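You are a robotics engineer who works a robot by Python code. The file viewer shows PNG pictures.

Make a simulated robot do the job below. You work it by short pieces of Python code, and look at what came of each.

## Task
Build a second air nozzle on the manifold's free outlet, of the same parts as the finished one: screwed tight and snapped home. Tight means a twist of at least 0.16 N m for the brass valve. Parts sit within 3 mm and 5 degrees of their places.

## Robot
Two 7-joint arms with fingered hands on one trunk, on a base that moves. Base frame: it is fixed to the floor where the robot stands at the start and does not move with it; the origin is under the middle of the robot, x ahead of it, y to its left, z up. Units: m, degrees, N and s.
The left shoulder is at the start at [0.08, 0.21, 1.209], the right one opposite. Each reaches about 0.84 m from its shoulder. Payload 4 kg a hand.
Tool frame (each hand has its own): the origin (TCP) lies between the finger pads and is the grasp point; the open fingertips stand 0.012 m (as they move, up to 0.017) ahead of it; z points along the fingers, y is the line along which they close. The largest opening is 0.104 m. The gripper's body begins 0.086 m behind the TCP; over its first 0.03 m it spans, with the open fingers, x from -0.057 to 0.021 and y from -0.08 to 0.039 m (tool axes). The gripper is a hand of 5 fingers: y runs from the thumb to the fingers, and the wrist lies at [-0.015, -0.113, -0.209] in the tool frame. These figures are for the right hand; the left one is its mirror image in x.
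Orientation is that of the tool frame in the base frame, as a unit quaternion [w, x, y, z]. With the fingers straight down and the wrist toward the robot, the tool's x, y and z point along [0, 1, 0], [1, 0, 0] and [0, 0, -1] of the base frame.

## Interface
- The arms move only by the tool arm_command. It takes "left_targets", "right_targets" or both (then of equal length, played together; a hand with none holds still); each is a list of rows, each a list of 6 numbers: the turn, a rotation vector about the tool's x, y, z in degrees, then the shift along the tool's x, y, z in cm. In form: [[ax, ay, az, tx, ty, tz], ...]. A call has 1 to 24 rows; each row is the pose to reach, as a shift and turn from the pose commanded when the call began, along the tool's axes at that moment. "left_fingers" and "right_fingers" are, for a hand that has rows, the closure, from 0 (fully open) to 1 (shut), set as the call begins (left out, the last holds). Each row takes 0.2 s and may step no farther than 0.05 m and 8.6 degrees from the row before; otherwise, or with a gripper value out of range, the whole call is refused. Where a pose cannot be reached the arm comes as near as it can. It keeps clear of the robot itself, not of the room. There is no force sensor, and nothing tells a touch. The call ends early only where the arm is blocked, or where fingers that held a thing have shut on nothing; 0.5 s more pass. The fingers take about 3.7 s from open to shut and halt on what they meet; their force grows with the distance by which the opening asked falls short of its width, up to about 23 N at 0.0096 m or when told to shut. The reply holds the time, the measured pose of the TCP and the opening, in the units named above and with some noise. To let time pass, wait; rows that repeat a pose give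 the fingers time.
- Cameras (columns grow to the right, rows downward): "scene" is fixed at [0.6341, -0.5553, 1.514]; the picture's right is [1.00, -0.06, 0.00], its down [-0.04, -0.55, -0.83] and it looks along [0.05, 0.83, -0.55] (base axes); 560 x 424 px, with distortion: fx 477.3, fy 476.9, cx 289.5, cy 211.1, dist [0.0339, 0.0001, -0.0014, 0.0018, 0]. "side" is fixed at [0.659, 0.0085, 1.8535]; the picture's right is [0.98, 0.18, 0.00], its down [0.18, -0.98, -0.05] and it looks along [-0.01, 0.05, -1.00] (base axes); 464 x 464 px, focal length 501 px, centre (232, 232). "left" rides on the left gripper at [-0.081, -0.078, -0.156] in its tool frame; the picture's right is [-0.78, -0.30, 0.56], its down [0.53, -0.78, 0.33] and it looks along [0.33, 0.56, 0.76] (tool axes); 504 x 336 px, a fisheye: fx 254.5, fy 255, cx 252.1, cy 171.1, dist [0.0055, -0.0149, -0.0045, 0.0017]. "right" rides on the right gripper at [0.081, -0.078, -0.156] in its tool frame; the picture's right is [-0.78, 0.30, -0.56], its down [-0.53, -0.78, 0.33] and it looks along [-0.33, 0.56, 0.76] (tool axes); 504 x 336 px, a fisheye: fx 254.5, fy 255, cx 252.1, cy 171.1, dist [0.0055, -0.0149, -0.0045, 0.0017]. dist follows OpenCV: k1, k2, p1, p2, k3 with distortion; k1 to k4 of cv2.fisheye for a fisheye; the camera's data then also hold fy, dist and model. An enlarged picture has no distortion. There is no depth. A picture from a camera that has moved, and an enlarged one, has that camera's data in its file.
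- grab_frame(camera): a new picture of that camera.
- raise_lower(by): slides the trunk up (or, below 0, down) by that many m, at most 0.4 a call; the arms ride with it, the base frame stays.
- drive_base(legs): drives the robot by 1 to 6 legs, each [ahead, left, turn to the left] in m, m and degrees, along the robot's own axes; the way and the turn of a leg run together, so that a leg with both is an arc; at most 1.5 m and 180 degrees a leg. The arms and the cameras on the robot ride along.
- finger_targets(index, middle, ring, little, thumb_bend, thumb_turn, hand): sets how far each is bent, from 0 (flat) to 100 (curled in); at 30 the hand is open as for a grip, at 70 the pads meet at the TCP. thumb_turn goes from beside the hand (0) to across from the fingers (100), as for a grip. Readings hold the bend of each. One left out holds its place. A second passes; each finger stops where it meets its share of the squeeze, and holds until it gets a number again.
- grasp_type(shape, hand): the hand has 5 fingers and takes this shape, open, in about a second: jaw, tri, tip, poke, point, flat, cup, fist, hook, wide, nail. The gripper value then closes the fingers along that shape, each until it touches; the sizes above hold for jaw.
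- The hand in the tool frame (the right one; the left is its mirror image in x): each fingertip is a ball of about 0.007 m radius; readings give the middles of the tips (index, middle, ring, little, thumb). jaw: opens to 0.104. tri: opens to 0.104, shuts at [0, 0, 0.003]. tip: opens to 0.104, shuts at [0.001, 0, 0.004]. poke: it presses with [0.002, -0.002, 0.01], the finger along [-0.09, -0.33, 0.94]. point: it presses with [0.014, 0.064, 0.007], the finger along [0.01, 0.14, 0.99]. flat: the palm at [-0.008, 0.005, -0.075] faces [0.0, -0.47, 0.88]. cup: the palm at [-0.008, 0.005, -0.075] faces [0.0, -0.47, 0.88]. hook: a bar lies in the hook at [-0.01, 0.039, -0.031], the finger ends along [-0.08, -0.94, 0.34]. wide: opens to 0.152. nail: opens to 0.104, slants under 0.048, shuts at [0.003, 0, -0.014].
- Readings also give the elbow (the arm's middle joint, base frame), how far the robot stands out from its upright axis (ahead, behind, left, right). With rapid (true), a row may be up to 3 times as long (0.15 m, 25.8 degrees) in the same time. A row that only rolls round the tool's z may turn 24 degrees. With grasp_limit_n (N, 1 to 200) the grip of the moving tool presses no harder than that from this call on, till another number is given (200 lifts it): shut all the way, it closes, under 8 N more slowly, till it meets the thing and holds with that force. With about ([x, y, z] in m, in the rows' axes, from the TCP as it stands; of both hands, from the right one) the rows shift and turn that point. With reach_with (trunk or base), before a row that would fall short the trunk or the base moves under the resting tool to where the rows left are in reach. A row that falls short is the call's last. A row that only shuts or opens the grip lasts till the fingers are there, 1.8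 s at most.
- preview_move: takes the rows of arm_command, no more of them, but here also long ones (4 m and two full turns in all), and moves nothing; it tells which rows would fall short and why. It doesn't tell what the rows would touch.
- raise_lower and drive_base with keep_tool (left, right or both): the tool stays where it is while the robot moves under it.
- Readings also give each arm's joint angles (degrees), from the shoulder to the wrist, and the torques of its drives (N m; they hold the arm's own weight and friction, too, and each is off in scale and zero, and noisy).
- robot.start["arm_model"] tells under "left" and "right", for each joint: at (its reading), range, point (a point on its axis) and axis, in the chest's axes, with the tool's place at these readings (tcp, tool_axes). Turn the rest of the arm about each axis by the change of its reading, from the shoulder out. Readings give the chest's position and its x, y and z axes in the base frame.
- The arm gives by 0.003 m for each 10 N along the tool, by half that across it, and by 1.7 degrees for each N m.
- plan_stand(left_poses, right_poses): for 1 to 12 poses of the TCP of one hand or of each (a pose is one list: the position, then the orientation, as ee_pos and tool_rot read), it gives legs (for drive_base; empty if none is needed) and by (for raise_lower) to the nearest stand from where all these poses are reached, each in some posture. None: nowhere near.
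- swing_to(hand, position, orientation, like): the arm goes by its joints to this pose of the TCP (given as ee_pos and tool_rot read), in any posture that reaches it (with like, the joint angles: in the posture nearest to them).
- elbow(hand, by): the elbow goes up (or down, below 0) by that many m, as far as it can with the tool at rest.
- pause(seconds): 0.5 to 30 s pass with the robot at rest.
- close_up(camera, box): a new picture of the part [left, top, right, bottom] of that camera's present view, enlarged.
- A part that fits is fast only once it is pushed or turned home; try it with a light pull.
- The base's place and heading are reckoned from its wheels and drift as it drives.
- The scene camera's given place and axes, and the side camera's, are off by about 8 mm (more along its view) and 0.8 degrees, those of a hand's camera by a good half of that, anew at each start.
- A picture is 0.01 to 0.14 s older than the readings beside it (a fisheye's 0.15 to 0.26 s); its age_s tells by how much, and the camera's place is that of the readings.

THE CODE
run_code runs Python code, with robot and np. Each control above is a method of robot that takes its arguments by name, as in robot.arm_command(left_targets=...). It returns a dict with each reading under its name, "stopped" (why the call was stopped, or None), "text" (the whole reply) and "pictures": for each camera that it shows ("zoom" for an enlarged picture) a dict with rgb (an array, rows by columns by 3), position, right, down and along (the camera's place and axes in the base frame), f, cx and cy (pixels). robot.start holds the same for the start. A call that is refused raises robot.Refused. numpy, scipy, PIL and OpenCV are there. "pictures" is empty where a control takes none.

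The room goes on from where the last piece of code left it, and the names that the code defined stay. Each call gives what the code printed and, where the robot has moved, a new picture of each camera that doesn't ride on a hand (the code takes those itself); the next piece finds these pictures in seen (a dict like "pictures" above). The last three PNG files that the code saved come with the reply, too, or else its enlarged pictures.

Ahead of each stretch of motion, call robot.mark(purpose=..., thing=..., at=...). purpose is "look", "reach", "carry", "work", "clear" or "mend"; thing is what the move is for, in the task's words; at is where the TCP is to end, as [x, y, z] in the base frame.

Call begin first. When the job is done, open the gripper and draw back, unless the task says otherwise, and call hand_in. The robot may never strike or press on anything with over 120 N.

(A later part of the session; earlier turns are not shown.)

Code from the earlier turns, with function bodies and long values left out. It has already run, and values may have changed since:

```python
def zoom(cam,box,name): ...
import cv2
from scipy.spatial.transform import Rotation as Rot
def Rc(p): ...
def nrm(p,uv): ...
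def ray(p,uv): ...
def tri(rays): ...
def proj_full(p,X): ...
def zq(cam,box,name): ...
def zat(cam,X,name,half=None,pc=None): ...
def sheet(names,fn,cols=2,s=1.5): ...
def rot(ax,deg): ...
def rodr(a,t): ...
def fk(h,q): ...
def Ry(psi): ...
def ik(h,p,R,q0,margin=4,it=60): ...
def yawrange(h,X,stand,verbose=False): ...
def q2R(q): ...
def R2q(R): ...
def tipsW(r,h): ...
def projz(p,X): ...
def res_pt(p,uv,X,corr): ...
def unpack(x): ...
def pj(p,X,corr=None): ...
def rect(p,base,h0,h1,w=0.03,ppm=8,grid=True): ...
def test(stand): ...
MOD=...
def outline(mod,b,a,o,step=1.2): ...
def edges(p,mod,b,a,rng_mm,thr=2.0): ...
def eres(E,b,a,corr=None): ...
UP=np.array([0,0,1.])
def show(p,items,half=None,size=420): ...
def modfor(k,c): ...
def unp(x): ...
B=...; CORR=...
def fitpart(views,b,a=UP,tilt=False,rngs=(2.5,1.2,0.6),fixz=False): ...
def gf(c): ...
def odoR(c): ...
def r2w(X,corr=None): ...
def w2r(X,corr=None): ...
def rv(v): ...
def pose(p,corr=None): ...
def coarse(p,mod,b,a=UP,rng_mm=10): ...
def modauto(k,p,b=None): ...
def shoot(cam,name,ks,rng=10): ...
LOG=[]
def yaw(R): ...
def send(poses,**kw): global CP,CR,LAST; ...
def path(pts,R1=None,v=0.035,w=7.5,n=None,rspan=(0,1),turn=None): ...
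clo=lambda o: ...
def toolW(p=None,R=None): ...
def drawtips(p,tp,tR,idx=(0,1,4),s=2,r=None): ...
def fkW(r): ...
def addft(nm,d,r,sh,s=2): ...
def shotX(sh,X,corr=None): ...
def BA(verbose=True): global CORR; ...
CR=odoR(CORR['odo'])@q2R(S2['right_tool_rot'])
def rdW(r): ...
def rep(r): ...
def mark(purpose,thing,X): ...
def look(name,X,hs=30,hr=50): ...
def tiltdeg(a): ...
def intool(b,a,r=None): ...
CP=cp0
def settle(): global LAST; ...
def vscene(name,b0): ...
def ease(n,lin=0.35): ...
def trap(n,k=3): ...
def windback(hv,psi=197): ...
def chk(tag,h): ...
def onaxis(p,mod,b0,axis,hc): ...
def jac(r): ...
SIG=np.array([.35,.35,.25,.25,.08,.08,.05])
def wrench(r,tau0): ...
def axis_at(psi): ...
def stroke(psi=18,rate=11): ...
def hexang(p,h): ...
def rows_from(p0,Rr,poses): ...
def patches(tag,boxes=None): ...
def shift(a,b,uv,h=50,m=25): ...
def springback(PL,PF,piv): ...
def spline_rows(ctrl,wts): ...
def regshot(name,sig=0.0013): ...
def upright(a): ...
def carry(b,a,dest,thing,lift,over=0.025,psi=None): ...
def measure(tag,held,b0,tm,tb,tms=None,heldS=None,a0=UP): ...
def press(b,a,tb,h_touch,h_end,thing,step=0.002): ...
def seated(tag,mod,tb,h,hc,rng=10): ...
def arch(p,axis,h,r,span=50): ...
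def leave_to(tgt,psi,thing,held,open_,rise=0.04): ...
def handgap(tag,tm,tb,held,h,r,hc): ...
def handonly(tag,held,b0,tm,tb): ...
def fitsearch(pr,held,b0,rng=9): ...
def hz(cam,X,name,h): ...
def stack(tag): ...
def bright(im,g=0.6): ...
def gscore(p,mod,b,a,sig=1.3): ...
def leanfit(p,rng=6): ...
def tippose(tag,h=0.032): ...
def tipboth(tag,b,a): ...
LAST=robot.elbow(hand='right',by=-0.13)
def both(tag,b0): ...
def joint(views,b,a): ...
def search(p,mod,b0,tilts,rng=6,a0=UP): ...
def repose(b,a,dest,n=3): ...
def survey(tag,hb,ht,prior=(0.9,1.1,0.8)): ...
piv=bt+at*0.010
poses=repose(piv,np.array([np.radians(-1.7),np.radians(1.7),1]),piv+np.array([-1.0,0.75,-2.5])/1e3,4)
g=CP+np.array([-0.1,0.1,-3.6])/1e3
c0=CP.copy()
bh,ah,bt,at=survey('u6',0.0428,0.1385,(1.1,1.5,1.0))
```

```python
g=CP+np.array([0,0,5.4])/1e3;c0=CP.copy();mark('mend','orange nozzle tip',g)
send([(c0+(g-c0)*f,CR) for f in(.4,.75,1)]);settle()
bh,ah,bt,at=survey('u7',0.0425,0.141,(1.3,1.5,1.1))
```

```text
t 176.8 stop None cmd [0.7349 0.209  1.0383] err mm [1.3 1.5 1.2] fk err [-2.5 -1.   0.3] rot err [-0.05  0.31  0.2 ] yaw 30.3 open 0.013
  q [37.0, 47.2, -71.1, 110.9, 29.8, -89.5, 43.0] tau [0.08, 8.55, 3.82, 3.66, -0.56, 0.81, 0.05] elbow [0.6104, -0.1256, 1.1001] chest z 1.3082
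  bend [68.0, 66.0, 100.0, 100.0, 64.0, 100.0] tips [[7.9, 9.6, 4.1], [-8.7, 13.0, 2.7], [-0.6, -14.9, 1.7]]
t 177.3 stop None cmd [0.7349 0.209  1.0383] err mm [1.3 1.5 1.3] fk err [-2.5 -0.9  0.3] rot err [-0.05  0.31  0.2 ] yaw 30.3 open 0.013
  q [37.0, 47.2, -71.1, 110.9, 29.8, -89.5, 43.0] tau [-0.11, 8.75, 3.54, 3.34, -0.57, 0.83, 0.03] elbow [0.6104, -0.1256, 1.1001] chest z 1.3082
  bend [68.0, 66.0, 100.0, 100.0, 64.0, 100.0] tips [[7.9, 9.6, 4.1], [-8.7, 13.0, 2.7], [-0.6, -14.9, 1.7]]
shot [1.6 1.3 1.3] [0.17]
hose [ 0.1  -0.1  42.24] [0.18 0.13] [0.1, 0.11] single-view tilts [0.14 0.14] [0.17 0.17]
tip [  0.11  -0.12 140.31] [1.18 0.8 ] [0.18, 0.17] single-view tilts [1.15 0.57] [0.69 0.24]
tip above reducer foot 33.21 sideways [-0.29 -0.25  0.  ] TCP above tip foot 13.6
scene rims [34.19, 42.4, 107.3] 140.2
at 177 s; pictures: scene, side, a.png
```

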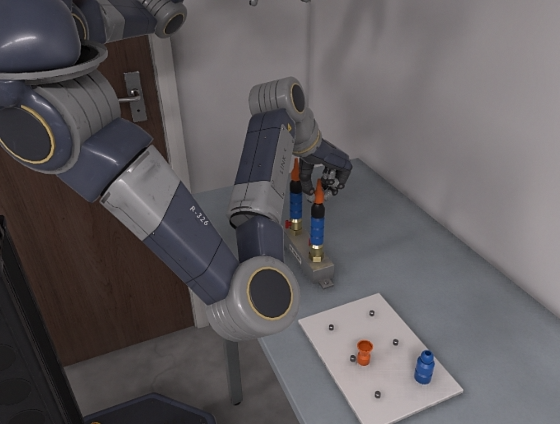

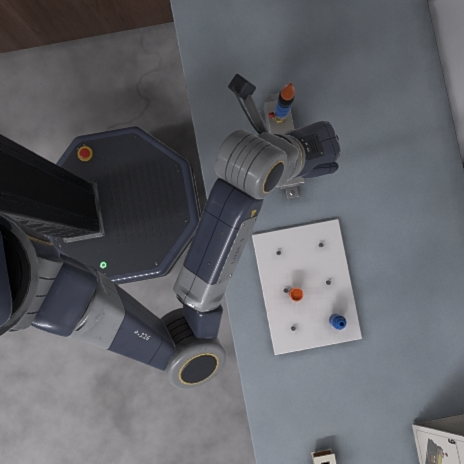

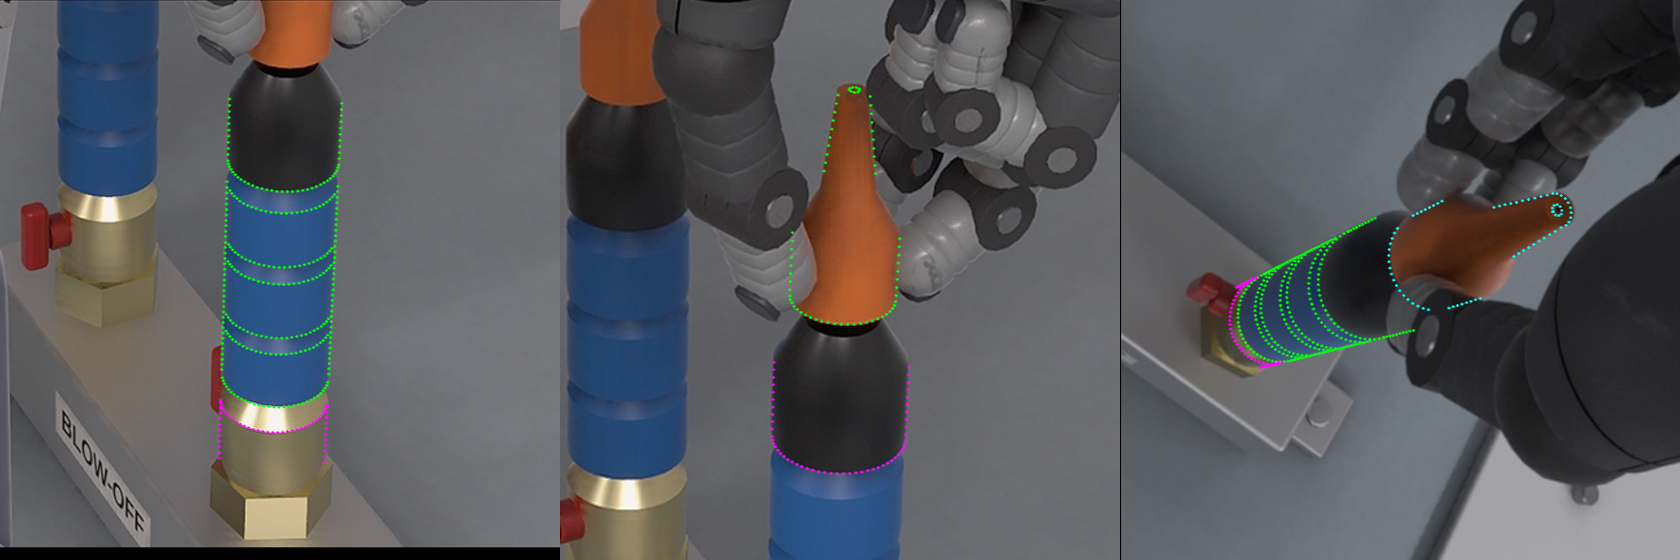

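```python
tauT=np.array([-0.15,8.6,3.65,3.15,-0.5,0.72,0.04])
def fz(r=None):
    r=r or LAST;J=jac(r)[:3];return np.linalg.lstsq(J.T/SIG[:,None],(np.array(r['right_joint torques'])-tauT)/SIG,rcond=None)[0].round(1)
print([fz(l[2]) for l in LOG[-4:]])
g=CP+np.array([-0.1,0,1.8])/1e3;c0=CP.copy();mark('mend','orange nozzle tip',g)
send([(c0+(g-c0)*f,CR) for f in(.5,1)]);print(fz());settle();print(fz())
bh,ah,bt,at=survey('u8',0.0425,0.141,(1.5,1.4,1.2))
```

```text
[array([-0.1, -0. ,  0.5]), array([-0.9,  0.3, -2.5]), array([-0.5,  0.2, -6.8]), array([-0.2, -0.2,  1.3])]
t 178.0 stop None cmd [0.7348 0.209  1.0401] err mm [0.5 0.2 1.4] fk err [-1.8 -1.   1.7] rot err [-0.11  0.22  0.1 ] yaw 30.2 open 0.013
  q [36.8, 47.5, -70.6, 111.0, 30.1, -89.8, 43.0] tau [-0.68, 9.21, 3.85, 2.83, -0.33, 0.64, 0.06] elbow [0.6119, -0.1246, 1.1026] chest z 1.3083
  bend [68.0, 66.0, 100.0, 100.0, 64.0, 100.0] tips [[7.9, 9.6, 4.1], [-8.7, 13.0, 2.7], [-0.6, -14.9, 1.7]]
[-0.5 -0.1  0. ]
t 178.5 stop None cmd [0.7348 0.209  1.0401] err mm [ 0.4 -0.   0.9] fk err [-1.2 -1.5  1.6] rot err [-0.11  0.22  0.2 ] yaw 30.3 open 0.013
  q [36.9, 47.5, -70.6, 111.0, 30.1, -89.8, 43.0] tau [-0.09, 8.09, 3.51, 3.51, -0.43, 0.75, 0.01] elbow [0.6119, -0.1246, 1.1026] chest z 1.3082
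  bend [68.0, 66.0, 100.0, 100.0, 64.0, 100.0] tips [[7.9, 9.6, 4.1], [-8.7, 13.0, 2.7], [-0.6, -14.9, 1.7]]
[-0.5  0.   0.3]
shot [-0.8  1.6 -0.2] [0.15]
hose [-0.17 -0.03 44.08] [0.63 0.2 ] [0.37, 0.26] single-view tilts [0.57 0.02] [0.4  0.26]
tip [  0.75   0.22 142.28] [ 1.4  -1.39] [0.22, 0.18] single-view tilts [ 2.85 -1.28] [ 1.33 -1.92]
tip above reducer foot 33.36 sideways [-0.16 -0.09  0.  ] TCP above tip foot 13.4
scene rims [34.2, 44.22, 109.37] 142.29
at 178 s; pictures: scene, side, a.png
```

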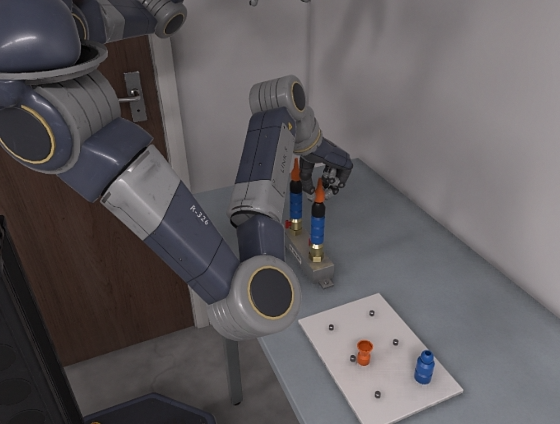

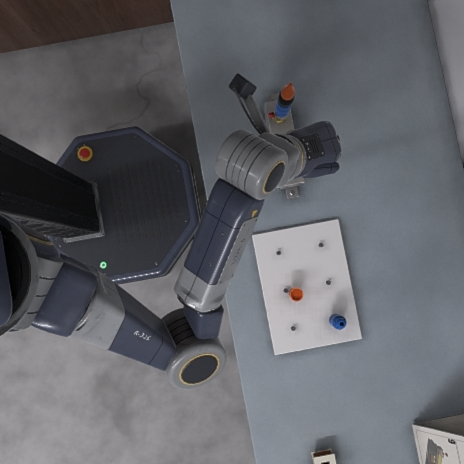

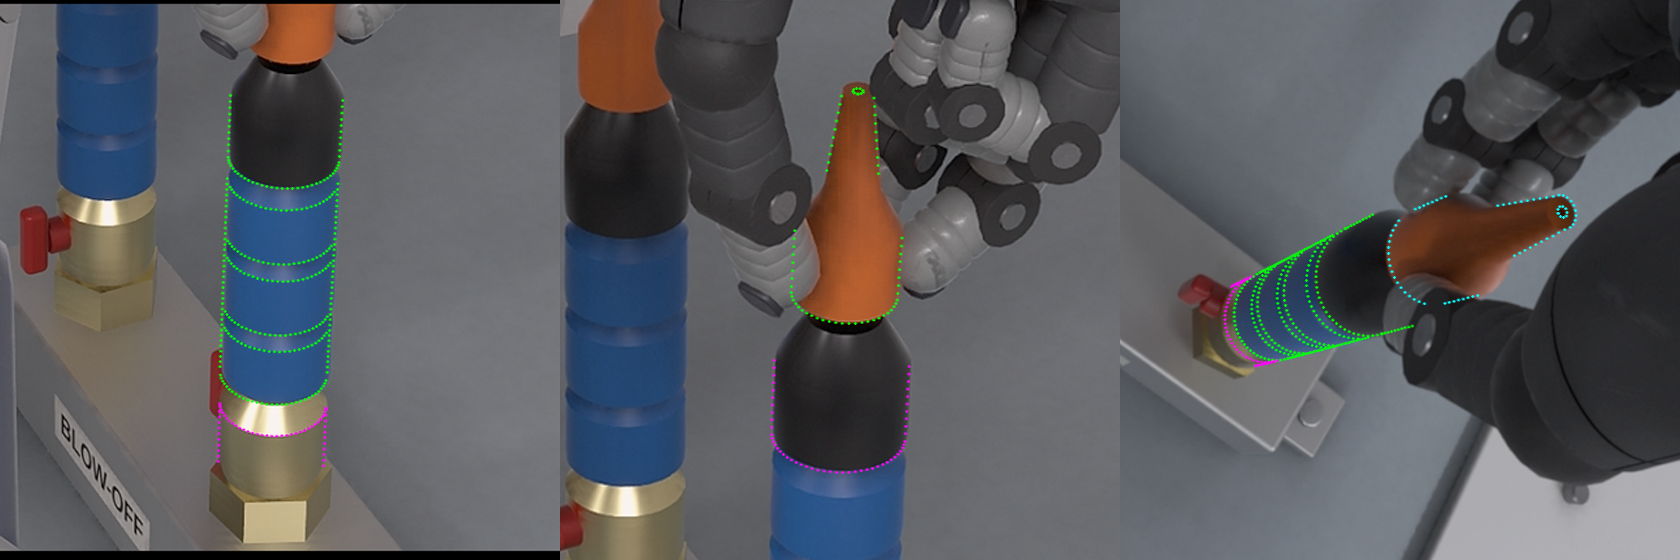

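```python
g=CP+np.array([-0.15,0,-9.0])/1e3;c0=CP.copy();mark('work','orange nozzle tip',g)
send([(c0+(g-c0)*f,CR) for f in(.2,.42,.64,.83,1)]);print(fz());settle();print(fz())
bh,ah,bt,at=survey('u9',0.042,0.138,(1.5,1.4,1.2))
```

```text
t 179.7 stop None cmd [0.7346 0.209  1.0311] err mm [0.4 0.6 4.4] fk err [-2.2 -0.9  6.4] rot err [0.03 0.   0.09] yaw 30.2 open 0.0134
  q [37.7, 47.2, -72.1, 110.9, 29.6, -88.5, 43.3] tau [-0.24, 6.43, 1.47, 0.67, -0.02, -0.3, -0.04] elbow [0.6108, -0.1302, 1.102] chest z 1.3091
  bend [68.0, 67.0, 100.0, 100.0, 64.0, 100.0] tips [[7.9, 9.6, 4.1], [-10.1, 12.9, 2.8], [0.1, -15.5, 2.3]]
[ 0.1 -0.2 -9.7]
t 180.2 stop None cmd [0.7346 0.209  1.0311] err mm [0.4 0.6 4.3] fk err [-1.9 -1.   5.9] rot err [0.03 0.   0.09] yaw 30.2 open 0.0132
  q [37.7, 47.2, -72.1, 110.8, 29.6, -88.5, 43.3] tau [-0.3, 6.89, 1.77, 0.73, 0.09, -0.28, -0.04] elbow [0.6085, -0.1271, 1.0991] chest z 1.309
  bend [68.0, 66.0, 100.0, 100.0, 64.0, 100.0] tips [[8.2, 10.1, 2.4], [-9.8, 12.6, 2.7], [0.1, -15.5, 2.3]]
[-0.4 -0.4 -8.8]
shot [1.3 1.9 1.1] [0.13]
hose [ 0.08 -0.06 42.13] [0.07 0.13] [0.1, 0.11] single-view tilts [0.04 0.16] [ 0.01 -0.05]
tip [ -0.09   0.02 140.09] [2.94 1.43] [0.16, 0.18] single-view tilts [3.94 0.95] [2.34 1.08]
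tip above reducer foot 33.11 sideways [-0.29 -0.13  0.  ] TCP above tip foot 6.6
scene rims [34.16, 42.36, 107.15] 140.12
at 180 s; pictures: scene, side, a.png
```

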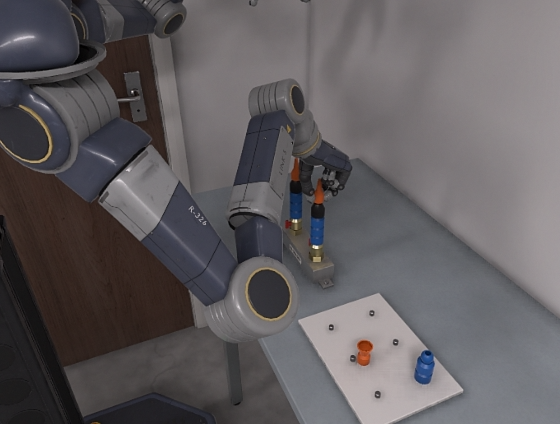

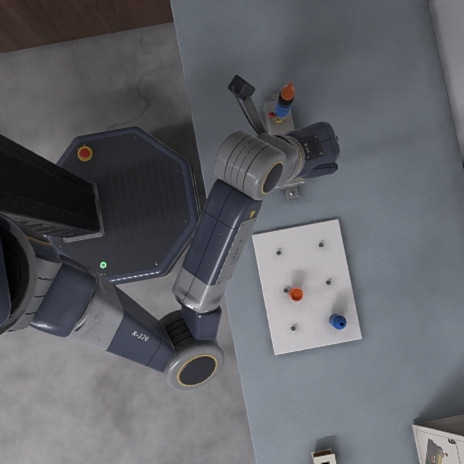

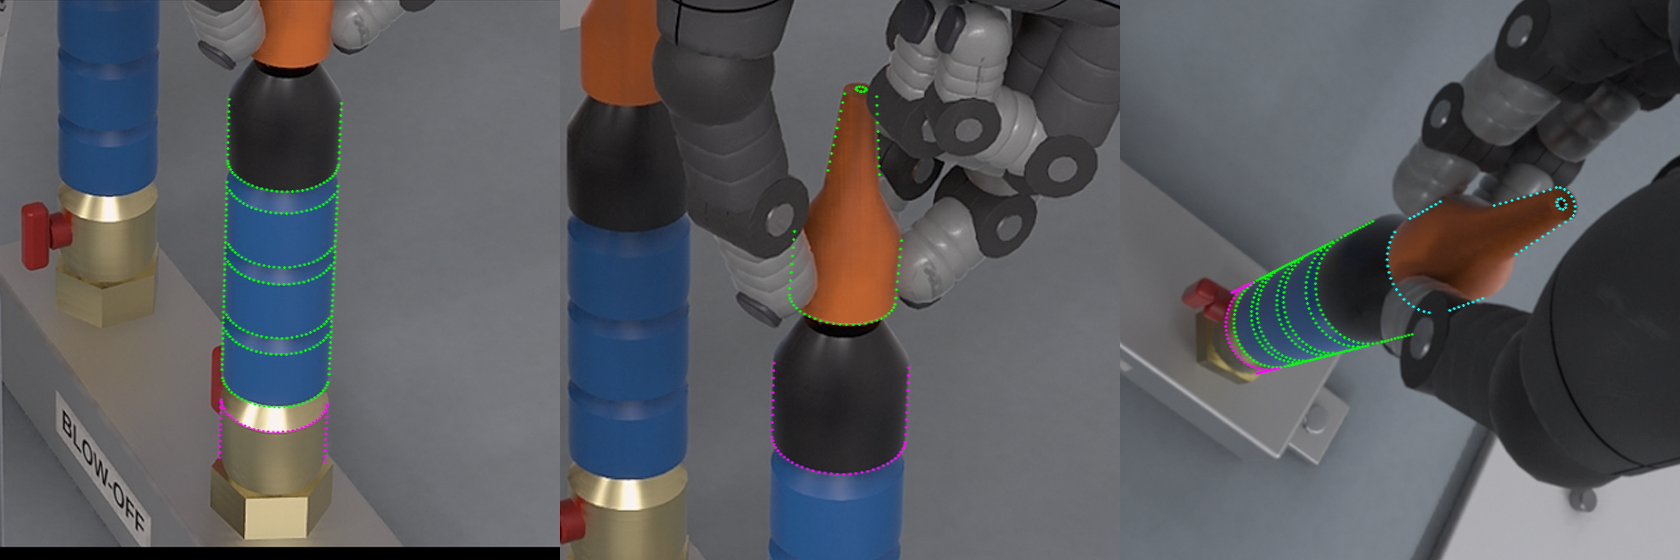

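```python
def rims(tag,hh=42.5,ht=140.2):
    V=B['nvalve'];s1,_=zat('scene',V+[0,0,0.085],tag,35)
    def best(h0,r,rng):
        m=[('arc',0,r,-45,45)];sc=[]
        for h in np.arange(h0-rng[0],h0+rng[1],0.1):
            uv,n=gscore(s1,m,V+[0,0,h/1e3],UP);G=uv[None].astype(np.float32);f=lambda I:cv2.remap(I,G[...,0],G[...,1],cv2.INTER_LINEAR)[0]
            sc.append((np.linalg.norm(f(s1['gx'])*n[:,:1]+f(s1['gy'])*n[:,1:],axis=1).mean(),h))
        return arch(s1,V,max(sc)[1],r)
    a=best(hh,13.4,(2,4));b_=best(a+64.9,13.4,(1.5,3));c=best(ht,10.45,(5,5));print('rims: hose',a,'reducer',b_,'(+%.2f)'%(b_-a),'tip',c,'(+%.2f)'%(c-b_));return a,b_,c
g=np.r_[CP[:2],1.0385];c0=CP.copy();mark('mend','orange nozzle tip',g)
send([(c0+(g-c0)*f,CR) for f in(.35,.65,.87,1)]);print(fz());settle();print(fz());rims('w1')
bh,ah,bt,at=survey('u10',0.0425,0.141,(1.5,1.4,1.2))
```

```text
t 181.5 stop None cmd [0.7346 0.209  1.0385] err mm [ 0.1 -0.7  0.8] fk err [-2.4 -1.2  3.1] rot err [-0.11  0.22  0.2 ] yaw 30.3 open 0.0124
  q [37.2, 47.7, -71.4, 111.0, 30.2, -89.4, 43.4] tau [-0.04, 8.79, 4.01, 3.63, -0.32, 0.67, 0.03] elbow [0.6106, -0.1278, 1.1042] chest z 1.3102
  bend [68.0, 66.0, 100.0, 100.0, 64.0, 100.0] tips [[8.2, 10.1, 2.4], [-9.6, 13.0, 3.8], [0.1, -15.5, 2.3]]
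[-1.3 -0.9  1.9]
t 182.0 stop None cmd [0.7346 0.209  1.0385] err mm [ 0.1 -0.8  0.9] fk err [-2.7 -1.1  3.5] rot err [-0.11  0.22  0.2 ] yaw 30.3 open 0.0121
  q [37.2, 47.7, -71.4, 111.1, 30.2, -89.4, 43.4] tau [-0.56, 8.85, 3.69, 2.8, -0.38, 0.75, 0.02] elbow [0.6106, -0.1278, 1.1042] chest z 1.3102
  bend [68.0, 66.0, 100.0, 100.0, 64.0, 100.0] tips [[8.2, 10.1, 2.4], [-9.6, 13.0, 3.8], [-0.5, -14.9, 2.7]]
[ 0.   0.4 -0.6]
rims: hose 44.53 reducer 109.14 (+64.61) tip 141.74 (+32.60)
shot [1.3 1.7 1. ] [0.12]
hose [-0.21  0.18 44.37] [-0.06 -0.4 ] [0.07, 0.09] single-view tilts [ 0.18 -0.4 ] [-0.08 -0.28]
tip [ -0.88  -0.89 142.38] [ 4.53 -0.24] [0.14, 0.11] single-view tilts [ 5.68 -0.6 ] [ 4.21 -1.16]
tip above reducer foot 33.17 sideways [-0.56 -0.39 -0.  ] TCP above tip foot 11.7
scene rims [34.2, 44.56, 109.03] 141.79
at 182 s; pictures: scene, side, a.png
```

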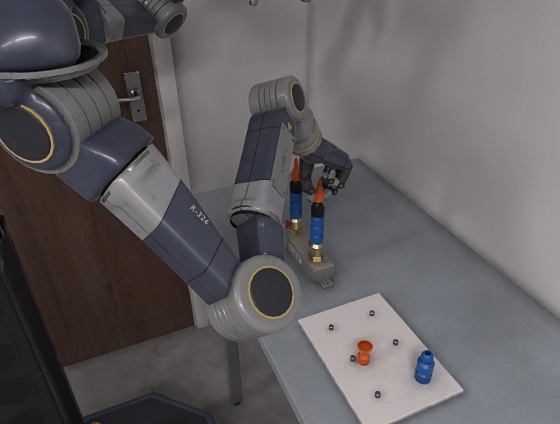

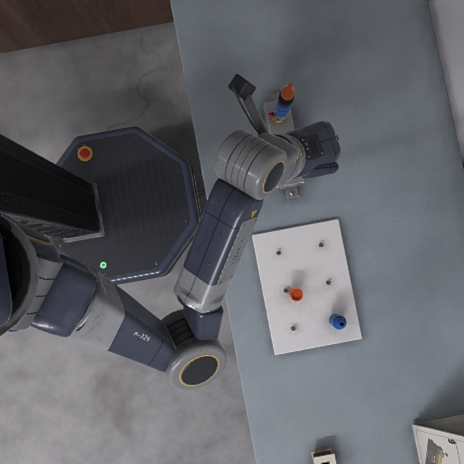

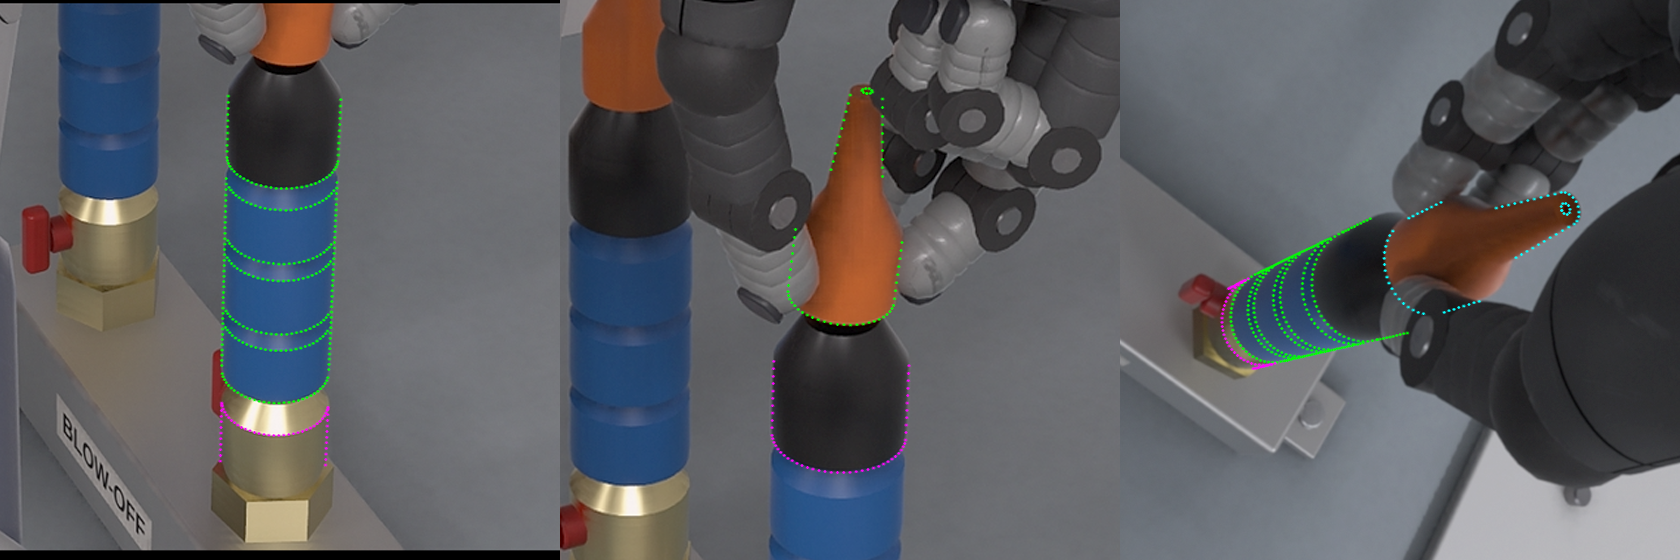

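```python
def rdL(r): return r2w(r['left_ee_pos']),odoR(CORR['odo'])@q2R(r['left_tool_rot'])
LP=np.mean([rdL(l[2])[0] for l in LOG],0);LR=Rot.from_matrix([rdL(l[2])[1] for l in LOG]).mean().as_matrix();LP0,LR0=LP.copy(),LR.copy();print(LP)
def Rside(al,pitch=0):
    z=np.array([1,0,0.]);x=np.array([0,0,-1.]);return rot(UP,al)@rot([0,1,0],pitch)@np.array([x,np.cross(z,x),z]).T
def lpath(ctrl,R1,n,rend=0.85):
    wts=np.minimum(1,np.minimum(np.arange(1,n+1)/2.5,np.arange(n,0,-1)/4.5));pts=spline_rows([LP]+ctrl,wts)
    m=int(n*rend);fr=np.r_[trap(m,2),np.ones(n-m)];v=Rot.from_matrix(R1@LR.T).as_rotvec()
    return [(p,rv(v*f)@LR) for p,f in zip(pts,fr)]
GL=B['nvalve']+[0,0,0.1175]
for al,pitch in((0,0),(10,0),(0,10),(10,10),(-8,0)):
    R1=Rside(al,pitch);pre=GL-R1[:,2]*0.045
    poses=lpath([np.array([0.58,0.44,1.16]),GL-R1[:,2]*0.17+[0,0.02,0.0],pre],R1,22,0.8)
    txt=robot.preview_move(left_targets=rows_from(LP,LR,poses+[(GL,R1)]))['text']
    hp=np.array([[x,y,z] for x in(-.024,.058) for y in(-.05,0,.065) for z in(-.1,-.04)]+[[0,.035,.012],[0,-.035,.012],[-.081,-.078,-.156],[.015,-.113,-.209]])
    dmin=min(np.linalg.norm((p+hp@R.T)[:,None]-np.linspace(B['fin'],B['fin']+[0,0,.183],20)[None],axis=2).min() for p,R in poses+[(GL,R1)])
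    rc=CP+CR@[.081,-.078,-.156];dc=min(np.linalg.norm(p+hp@R.T-rc,axis=1).min() for p,R in poses)
    print(al,pitch,round(dmin,3),round(dc,3),txt.split('left fingertips')[0][:400])
```

```text
[0.6811 0.5402 1.32  ]
0 0 0.03 0.153 left hand would fall short: row 8, 9, 10, 11, 12, 13, 14, 15, 16, 17, 18, 19, 20, 21, 22, 23 (row 8: the arm would meet the robot's body; short by 0.012 m and 3.0 degrees; another posture of the arm reaches the last pose; with reach_with the robot looks for a place from which the rows are in reach)

10 0 0.04 0.141 left hand would fall short: row 8, 9, 10, 11, 12, 13, 14, 15, 16, 17, 18, 19, 20, 21, 22, 23 (row 8: the arm would meet the robot's body; short by 0.023 m and 6.0 degrees; another posture of the arm reaches the last pose; with reach_with the robot looks for a place from which the rows are in reach)

0 10 0.029 0.138 left hand would fall short: row 8, 9, 10, 11, 12, 13, 14, 15, 16, 17, 18, 19, 20, 21, 22, 23 (row 8: the arm would meet the robot's body; short by 0.005 m and 1.0 degrees; another posture of the arm reaches the last pose; with reach_with the robot looks for a place from which the rows are in reach)

10 10 0.038 0.127 left hand would fall short: row 8, 9, 10, 11, 12, 13, 14, 15, 16, 17, 18, 19, 20, 21, 22, 23 (row 8: the arm would meet the robot's body; short by 0.013 m and 3.0 degrees; another posture of the arm reaches the last pose; with reach_with the robot looks for a place from which the rows are in reach)

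-8 0 0.025 0.163 left hand would fall short: row 9, 10, 11, 12, 13, 14, 15, 16, 17, 18, 19, 20, 21, 22, 23 (row 9: the arm would meet the robot's body; short by 0.026 m and 6.0 degrees; another posture of the arm reaches the last pose; with reach_with the robot looks for a place from which the rows are in reach)
at 182 s; pictures: scene, side
```

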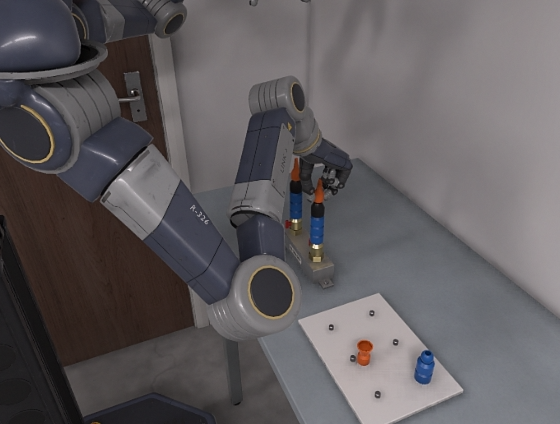

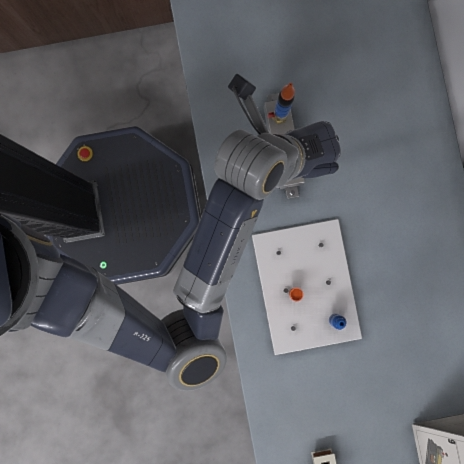

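```python
def lpath(ctrl,R1,n,r0=0.0,r1=0.85):
    wts=np.minimum(1,np.minimum(np.arange(1,n+1)/2.5,np.arange(n,0,-1)/4.5));pts=spline_rows([LP]+ctrl,wts)
    k=int(n*r0);m=int(n*r1);fr=np.r_[np.zeros(k),trap(m-k,2),np.ones(n-m)];v=Rot.from_matrix(R1@LR.T).as_rotvec()
    return [(p,rv(v*f)@LR) for p,f in zip(pts,fr)]
def clear(poses):
    dmin=min(np.linalg.norm((p+hp@R.T)[:,None]-np.linspace(B['fin'],B['fin']+[0,0,.183],20)[None],axis=2).min() for p,R in poses)
    rc=CP+CR@[.081,-.078,-.156];return round(dmin,3),round(min(np.linalg.norm(p+hp@R.T-rc,axis=1).min() for p,R in poses),3)
for al,pitch in((5,0),(5,12)):
  R1=Rside(al,pitch);pre=GL-R1[:,2]*0.045
  for c1,c2 in(([0.68,0.56,1.0],[0.56,0.2,1.0]),([0.62,0.5,1.0],[0.57,0.2,1.0]),([0.62,0.62,1.0],[0.58,0.2,1.0])):
    for r0,r1 in((0,.7),(.2,.87)):
        poses=lpath([np.array(c1),np.array(c2),pre],R1,23,r0,r1)
        txt=robot.preview_move(left_targets=rows_from(LP,LR,poses+[(GL,R1)]))['text']
        print(al,pitch,c1,r0,clear(poses+[(GL,R1)]),txt.split('left fingertips')[0].split('(row')[-1][:110].strip())
```

```text
5 0 [0.68, 0.56, 1.0] 0 (np.float64(0.034), np.float64(0.173)) 13: joint 3, 7 at its end (1 is at the shoulder); short by 0.022 m and 5.0 degrees; another posture of the ar
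5 0 [0.68, 0.56, 1.0] 0.2 (np.float64(0.034), np.float64(0.173)) 13: joint 1, 3 at its end (1 is at the shoulder); short by 0.004 m and 1.0 degrees; another posture of the ar
5 0 [0.62, 0.5, 1.0] 0 (np.float64(0.034), np.float64(0.173)) 12: joint 3, 7 at its end (1 is at the shoulder); short by 0.021 m and 5.0 degrees; another posture of the ar
5 0 [0.62, 0.5, 1.0] 0.2 (np.float64(0.034), np.float64(0.173)) 13: joint 1, 3 at its end (1 is at the shoulder); short by 0.022 m and 5.0 degrees; another posture of the ar
5 0 [0.62, 0.62, 1.0] 0 (np.float64(0.034), np.float64(0.173)) 15: the arm would meet the robot's body; short by 0.01 m and 2.0 degrees; another posture of the arm reaches
5 0 [0.62, 0.62, 1.0] 0.2 (np.float64(0.034), np.float64(0.173)) 15: the arm would meet the robot's body; short by 0.021 m and 5.0 degrees; another posture of the arm reaches
5 12 [0.68, 0.56, 1.0] 0 (np.float64(0.033), np.float64(0.146)) 15: joint 3, 7 at its end (1 is at the shoulder); short by 0.022 m and 5.0 degrees; another posture of the ar
5 12 [0.68, 0.56, 1.0] 0.2 (np.float64(0.033), np.float64(0.146)) every row is in reach
5 12 [0.62, 0.5, 1.0] 0 (np.float64(0.033), np.float64(0.146)) 14: joint 3, 7 at its end (1 is at the shoulder); short by 0.031 m and 7.0 degrees; another posture of the ar
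5 12 [0.62, 0.5, 1.0] 0.2 (np.float64(0.033), np.float64(0.146)) every row is in reach
5 12 [0.62, 0.62, 1.0] 0 (np.float64(0.033), np.float64(0.146)) 13: joint 3, 7 at its end (1 is at the shoulder); short by 0.022 m and 5.0 degrees; another posture of the ar
5 12 [0.62, 0.62, 1.0] 0.2 (np.float64(0.033), np.float64(0.146)) every row is in reach
at 182 s; pictures: scene, side
```

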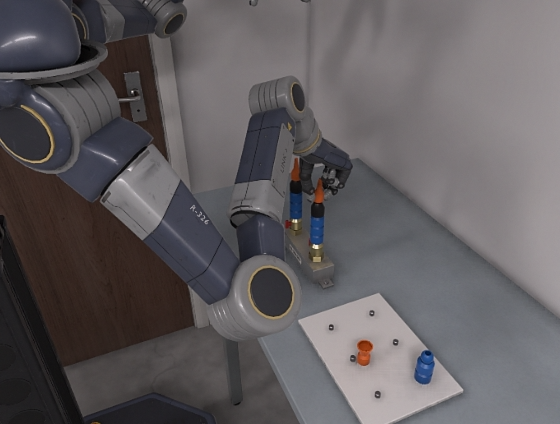

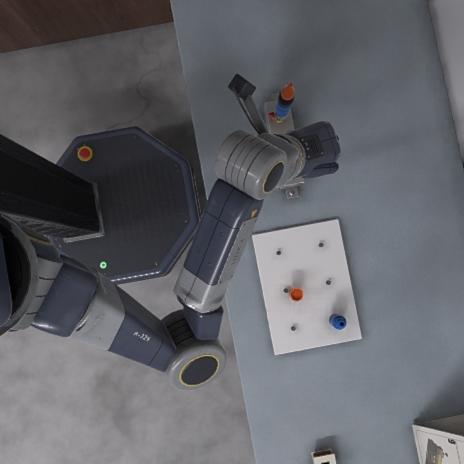

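```python
def repL(r):
    p,R=rdL(r);print('L t',r['t'],'stop',r['stopped'],'cmd',LP,'err mm',((p-LP)*1e3).round(1),'rot err',np.degrees(Rot.from_matrix(R@LR.T).as_rotvec()).round(2),'open',r['left_opening'])
    print('  q',r['left_joint angles'],'tau',r['left_joint torques'],'elbow',r['left_elbow'],'tips',(np.array(r['left_fingertips'])*1e3).round(1).tolist())
def sendL(poses,rposes=None,**kw):
    global LP,LR,CP,CR,LAST
    if rposes:kw['right_targets']=rows_from(CP,CR,rposes)
    r=robot.arm_command(left_targets=rows_from(LP,LR,poses),**kw);LP,LR=np.array(poses[-1][0],float),poses[-1][1];LAST=r
    if rposes:CP,CR=np.array(rposes[-1][0],float),rposes[-1][1]
    repL(r);rep(r)
    if r['stopped'] or 'short' in r['text']:print(r['text'])
    return r
RL1=Rside(5,12);pre=GL-RL1[:,2]*0.045
poses=lpath([np.array([0.62,0.5,1.0]),np.array([0.57,0.2,1.0]),pre],RL1,23,.2,.87);LWAY=[(LP.copy(),LR.copy())]+poses
Q=np.array([p for p,_ in LWAY]);print(np.linalg.norm(np.diff(Q,axis=0),axis=1).max(),max(np.degrees(Rot.from_matrix(a[1].T@b_[1]).magnitude()) for a,b_ in zip(LWAY,LWAY[1:])))
mark('mend','black reducer',pre)
send([(CP.copy(),CR)],right_fingers=clo(0.032));rims('w2')
LAST=robot.grasp_type(shape='tip',hand='left')
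txt=robot.preview_move(left_targets=rows_from(LP,LR,poses+[(GL,RL1)]))['text'];print(txt[:200]);assert txt.startswith('every')
g=np.array([0.7345,0.2088,1.0385]);c0=CP.copy();r0=CR.copy();v=Rot.from_matrix(Ry(30)@r0.T).as_rotvec()
sendL(poses,[(c0+(g-c0)*f,rv(v*f)@r0) for f in np.r_[ease(8),np.ones(15)]],left_fingers=clo(0.046));settle()
pl=gf('left');sheet([pl['rgb']],'b.png',1,2)
```

```text
0.03058319618017394 6.906666831696558
t 183.5 stop None cmd [0.7346 0.209  1.0385] err mm [ 0.  -0.8  0.9] fk err [-2.4 -1.3  3.1] rot err [-0.11  0.22  0.2 ] yaw 30.3 open 0.0321
  q [37.2, 47.7, -71.4, 111.0, 30.2, -89.4, 43.4] tau [0.11, 8.87, 3.77, 2.81, -0.35, 0.68, 0.0] elbow [0.6106, -0.1278, 1.1042] chest z 1.3102
  bend [58.0, 57.0, 96.0, 97.0, 57.0, 100.0] tips [[8.7, 22.5, 3.8], [-9.2, 22.8, 4.2], [0.3, -24.1, 3.2]]
rims: hose 44.02 reducer 108.79 (+64.77) tip 141.61 (+32.82)
every row is in reach
left fingertips at the last pose, as now bent (base frame): [[0.729, 0.271, 1.002], [0.687, 0.205, 1.003], [0.677, 0.2, 0.989], [0.669, 0.199, 0.978], [0.738, 0.155, 1.002]]
L t 190.5 stop None cmd [0.6922 0.2056 1.0113] err mm [-2.8 -0.1  0.5] rot err [ 0.04 -0.05 -0.01] open 0.0457
  q [66.8, -21.0, -121.3, 78.4, -98.2, -78.7, 171.2] tau [-0.34, -4.51, -2.75, 4.47, -1.15, 0.08, 0.13] elbow [0.2411, 0.2523, 1.0249] tips [[0.2, 30.5, 3.7], [9.2, -3.9, -46.3], [26.1, -7.9, -54.9], [35.9, -7.9, -61.9], [-1.3, -31.2, 2.3]]
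t 190.5 stop None cmd [0.7345 0.2088 1.0385] err mm [ 0.9 -0.2  1.7] fk err [-2.8 -1.9  2. ] rot err [-0.18  0.37  0.19] yaw 30.2 open 0.0321
  q [35.1, 48.9, -73.7, 111.7, 25.6, -91.3, 44.9] tau [-0.36, 9.04, 3.99, 2.6, -0.49, 0.55, 0.06] elbow [0.6193, -0.1214, 1.1081] chest z 1.3089
  bend [58.0, 58.0, 95.0, 96.0, 57.0, 100.0] tips [[8.7, 22.5, 3.8], [-9.2, 22.8, 4.2], [0.3, -24.1, 3.2]]
t 191.0 stop None cmd [0.7345 0.2088 1.0385] err mm [ 1.1 -0.3  1.7] fk err [-1.6 -2.3  2.1] rot err [-0.34  0.33  0.19] yaw 30.2 open 0.0321
  q [35.1, 48.9, -73.6, 111.6, 25.5, -91.3, 44.9] tau [-0.13, 8.66, 3.61, 2.91, -0.54, 0.59, 0.03] elbow [0.6193, -0.1214, 1.1081] chest z 1.3089
  bend [58.0, 58.0, 95.0, 96.0, 57.0, 100.0] tips [[8.7, 22.5, 3.8], [-9.2, 22.8, 4.2], [0.3, -24.1, 3.2]]
at 191 s; pictures: scene, side, b.png
```

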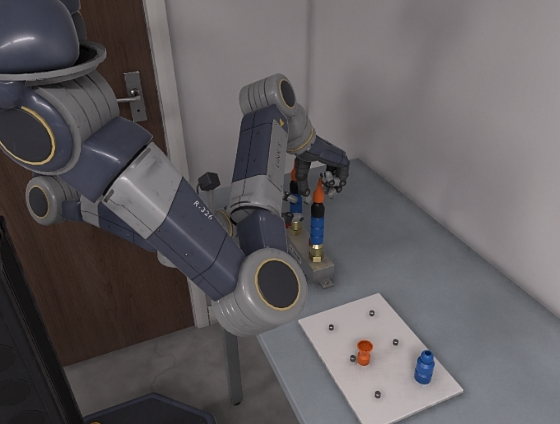

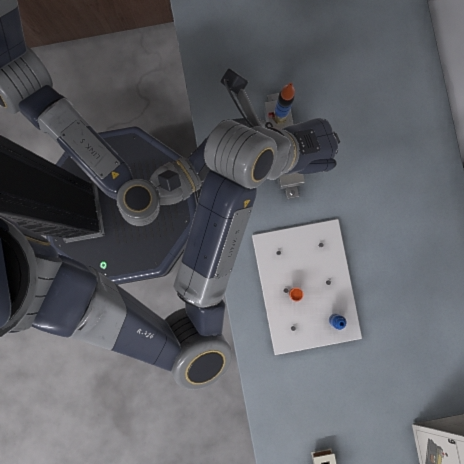

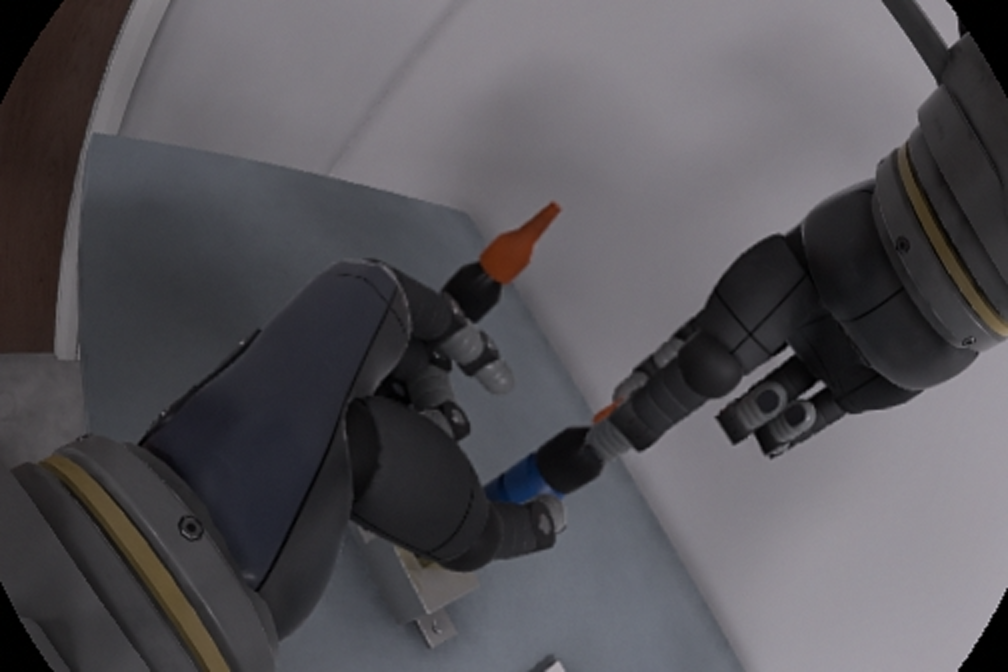

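```python
bh,ah,bt,at=survey('u11',0.044,0.142,(1.3,1.5,1.1))
bk=bh+ah*0.06485
pl=hz('left',bk+[0,0,.005],'ll1',60);m=[('arc',0,13.4,-80,80),('cyl',-15,13.4,18,13.4),('cyl',19.5,13.0,27,8.3)]
b1,a1,e=fitpart([(pl,m)],bk+coarse(pl,m,bk,UP,8),fixz=True,rngs=(1.2,.6));print('reducer as the left camera has it',(b1-bk)*1e3,e)
pl2=hz('left',B['fin']+[0,0,.15],'ll2',50);f0=B['fin']+[0,0,.1369]
b2,a2,e=fitpart([(pl2,MOD['tip'])],f0+coarse(pl2,MOD['tip'],f0,UP,8),fixz=True,rngs=(1.2,.6));print('finished tip',(b2-f0)*1e3,e)
print('reading',(rdL(LAST)[0]-LP)*1e3)
def drawL(p,tp,s=1.5):
    r=dict(right_fingertips=LAST['left_fingertips']);return drawtips(p,tp,LR,(0,4),s,r)
pr=hz('right',LP,'lr1',70);pr['shot']='u11';ps,_=zat('scene',LP+[.015,0,0],'ls1',32)
sheet([bright(i,.7) for i in(drawL(pr,LP),drawL(ps,LP),drawL(pl,rdL(LAST)[0]),show(pl,[(m,b1,UP)],half=150,size=600))],'b.png',2,1)
```

```text
shot [1.  1.  0.8] [0.15]
hose [-0.14  0.2  43.5 ] [0.12 0.08] [0.1, 0.1] single-view tilts [0.01 0.08] [0.15 0.13]
tip [ -0.23   0.34 141.64] [ 4.33 -0.16] [0.11, 0.15] single-view tilts [ 5.08 -0.36] [ 3.95 -0.41]
tip above reducer foot 33.29 sideways [-0.3   0.01  0.  ] TCP above tip foot 12.5
scene rims [34.18, 43.85, 108.65] 141.63
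reducer as the left camera has it [ 1.5492 -3.1019 -2.6007] [0.1]
finished tip [ 0.8468 -2.5744 -1.8915] [0.05]
reading [-2.1283  0.8337  1.8377]
0 [339.5 163.2] ppm 5.75
4 [545.3 447.5] ppm 5.69
0 [346.8 227.5] ppm 5.01
4 [393.2 393.2] ppm 5.3
0 [170.9  96.6] ppm 6.58
4 [314.3 480.5] ppm 7.88
at 191 s; pictures: a.png, b.png
```

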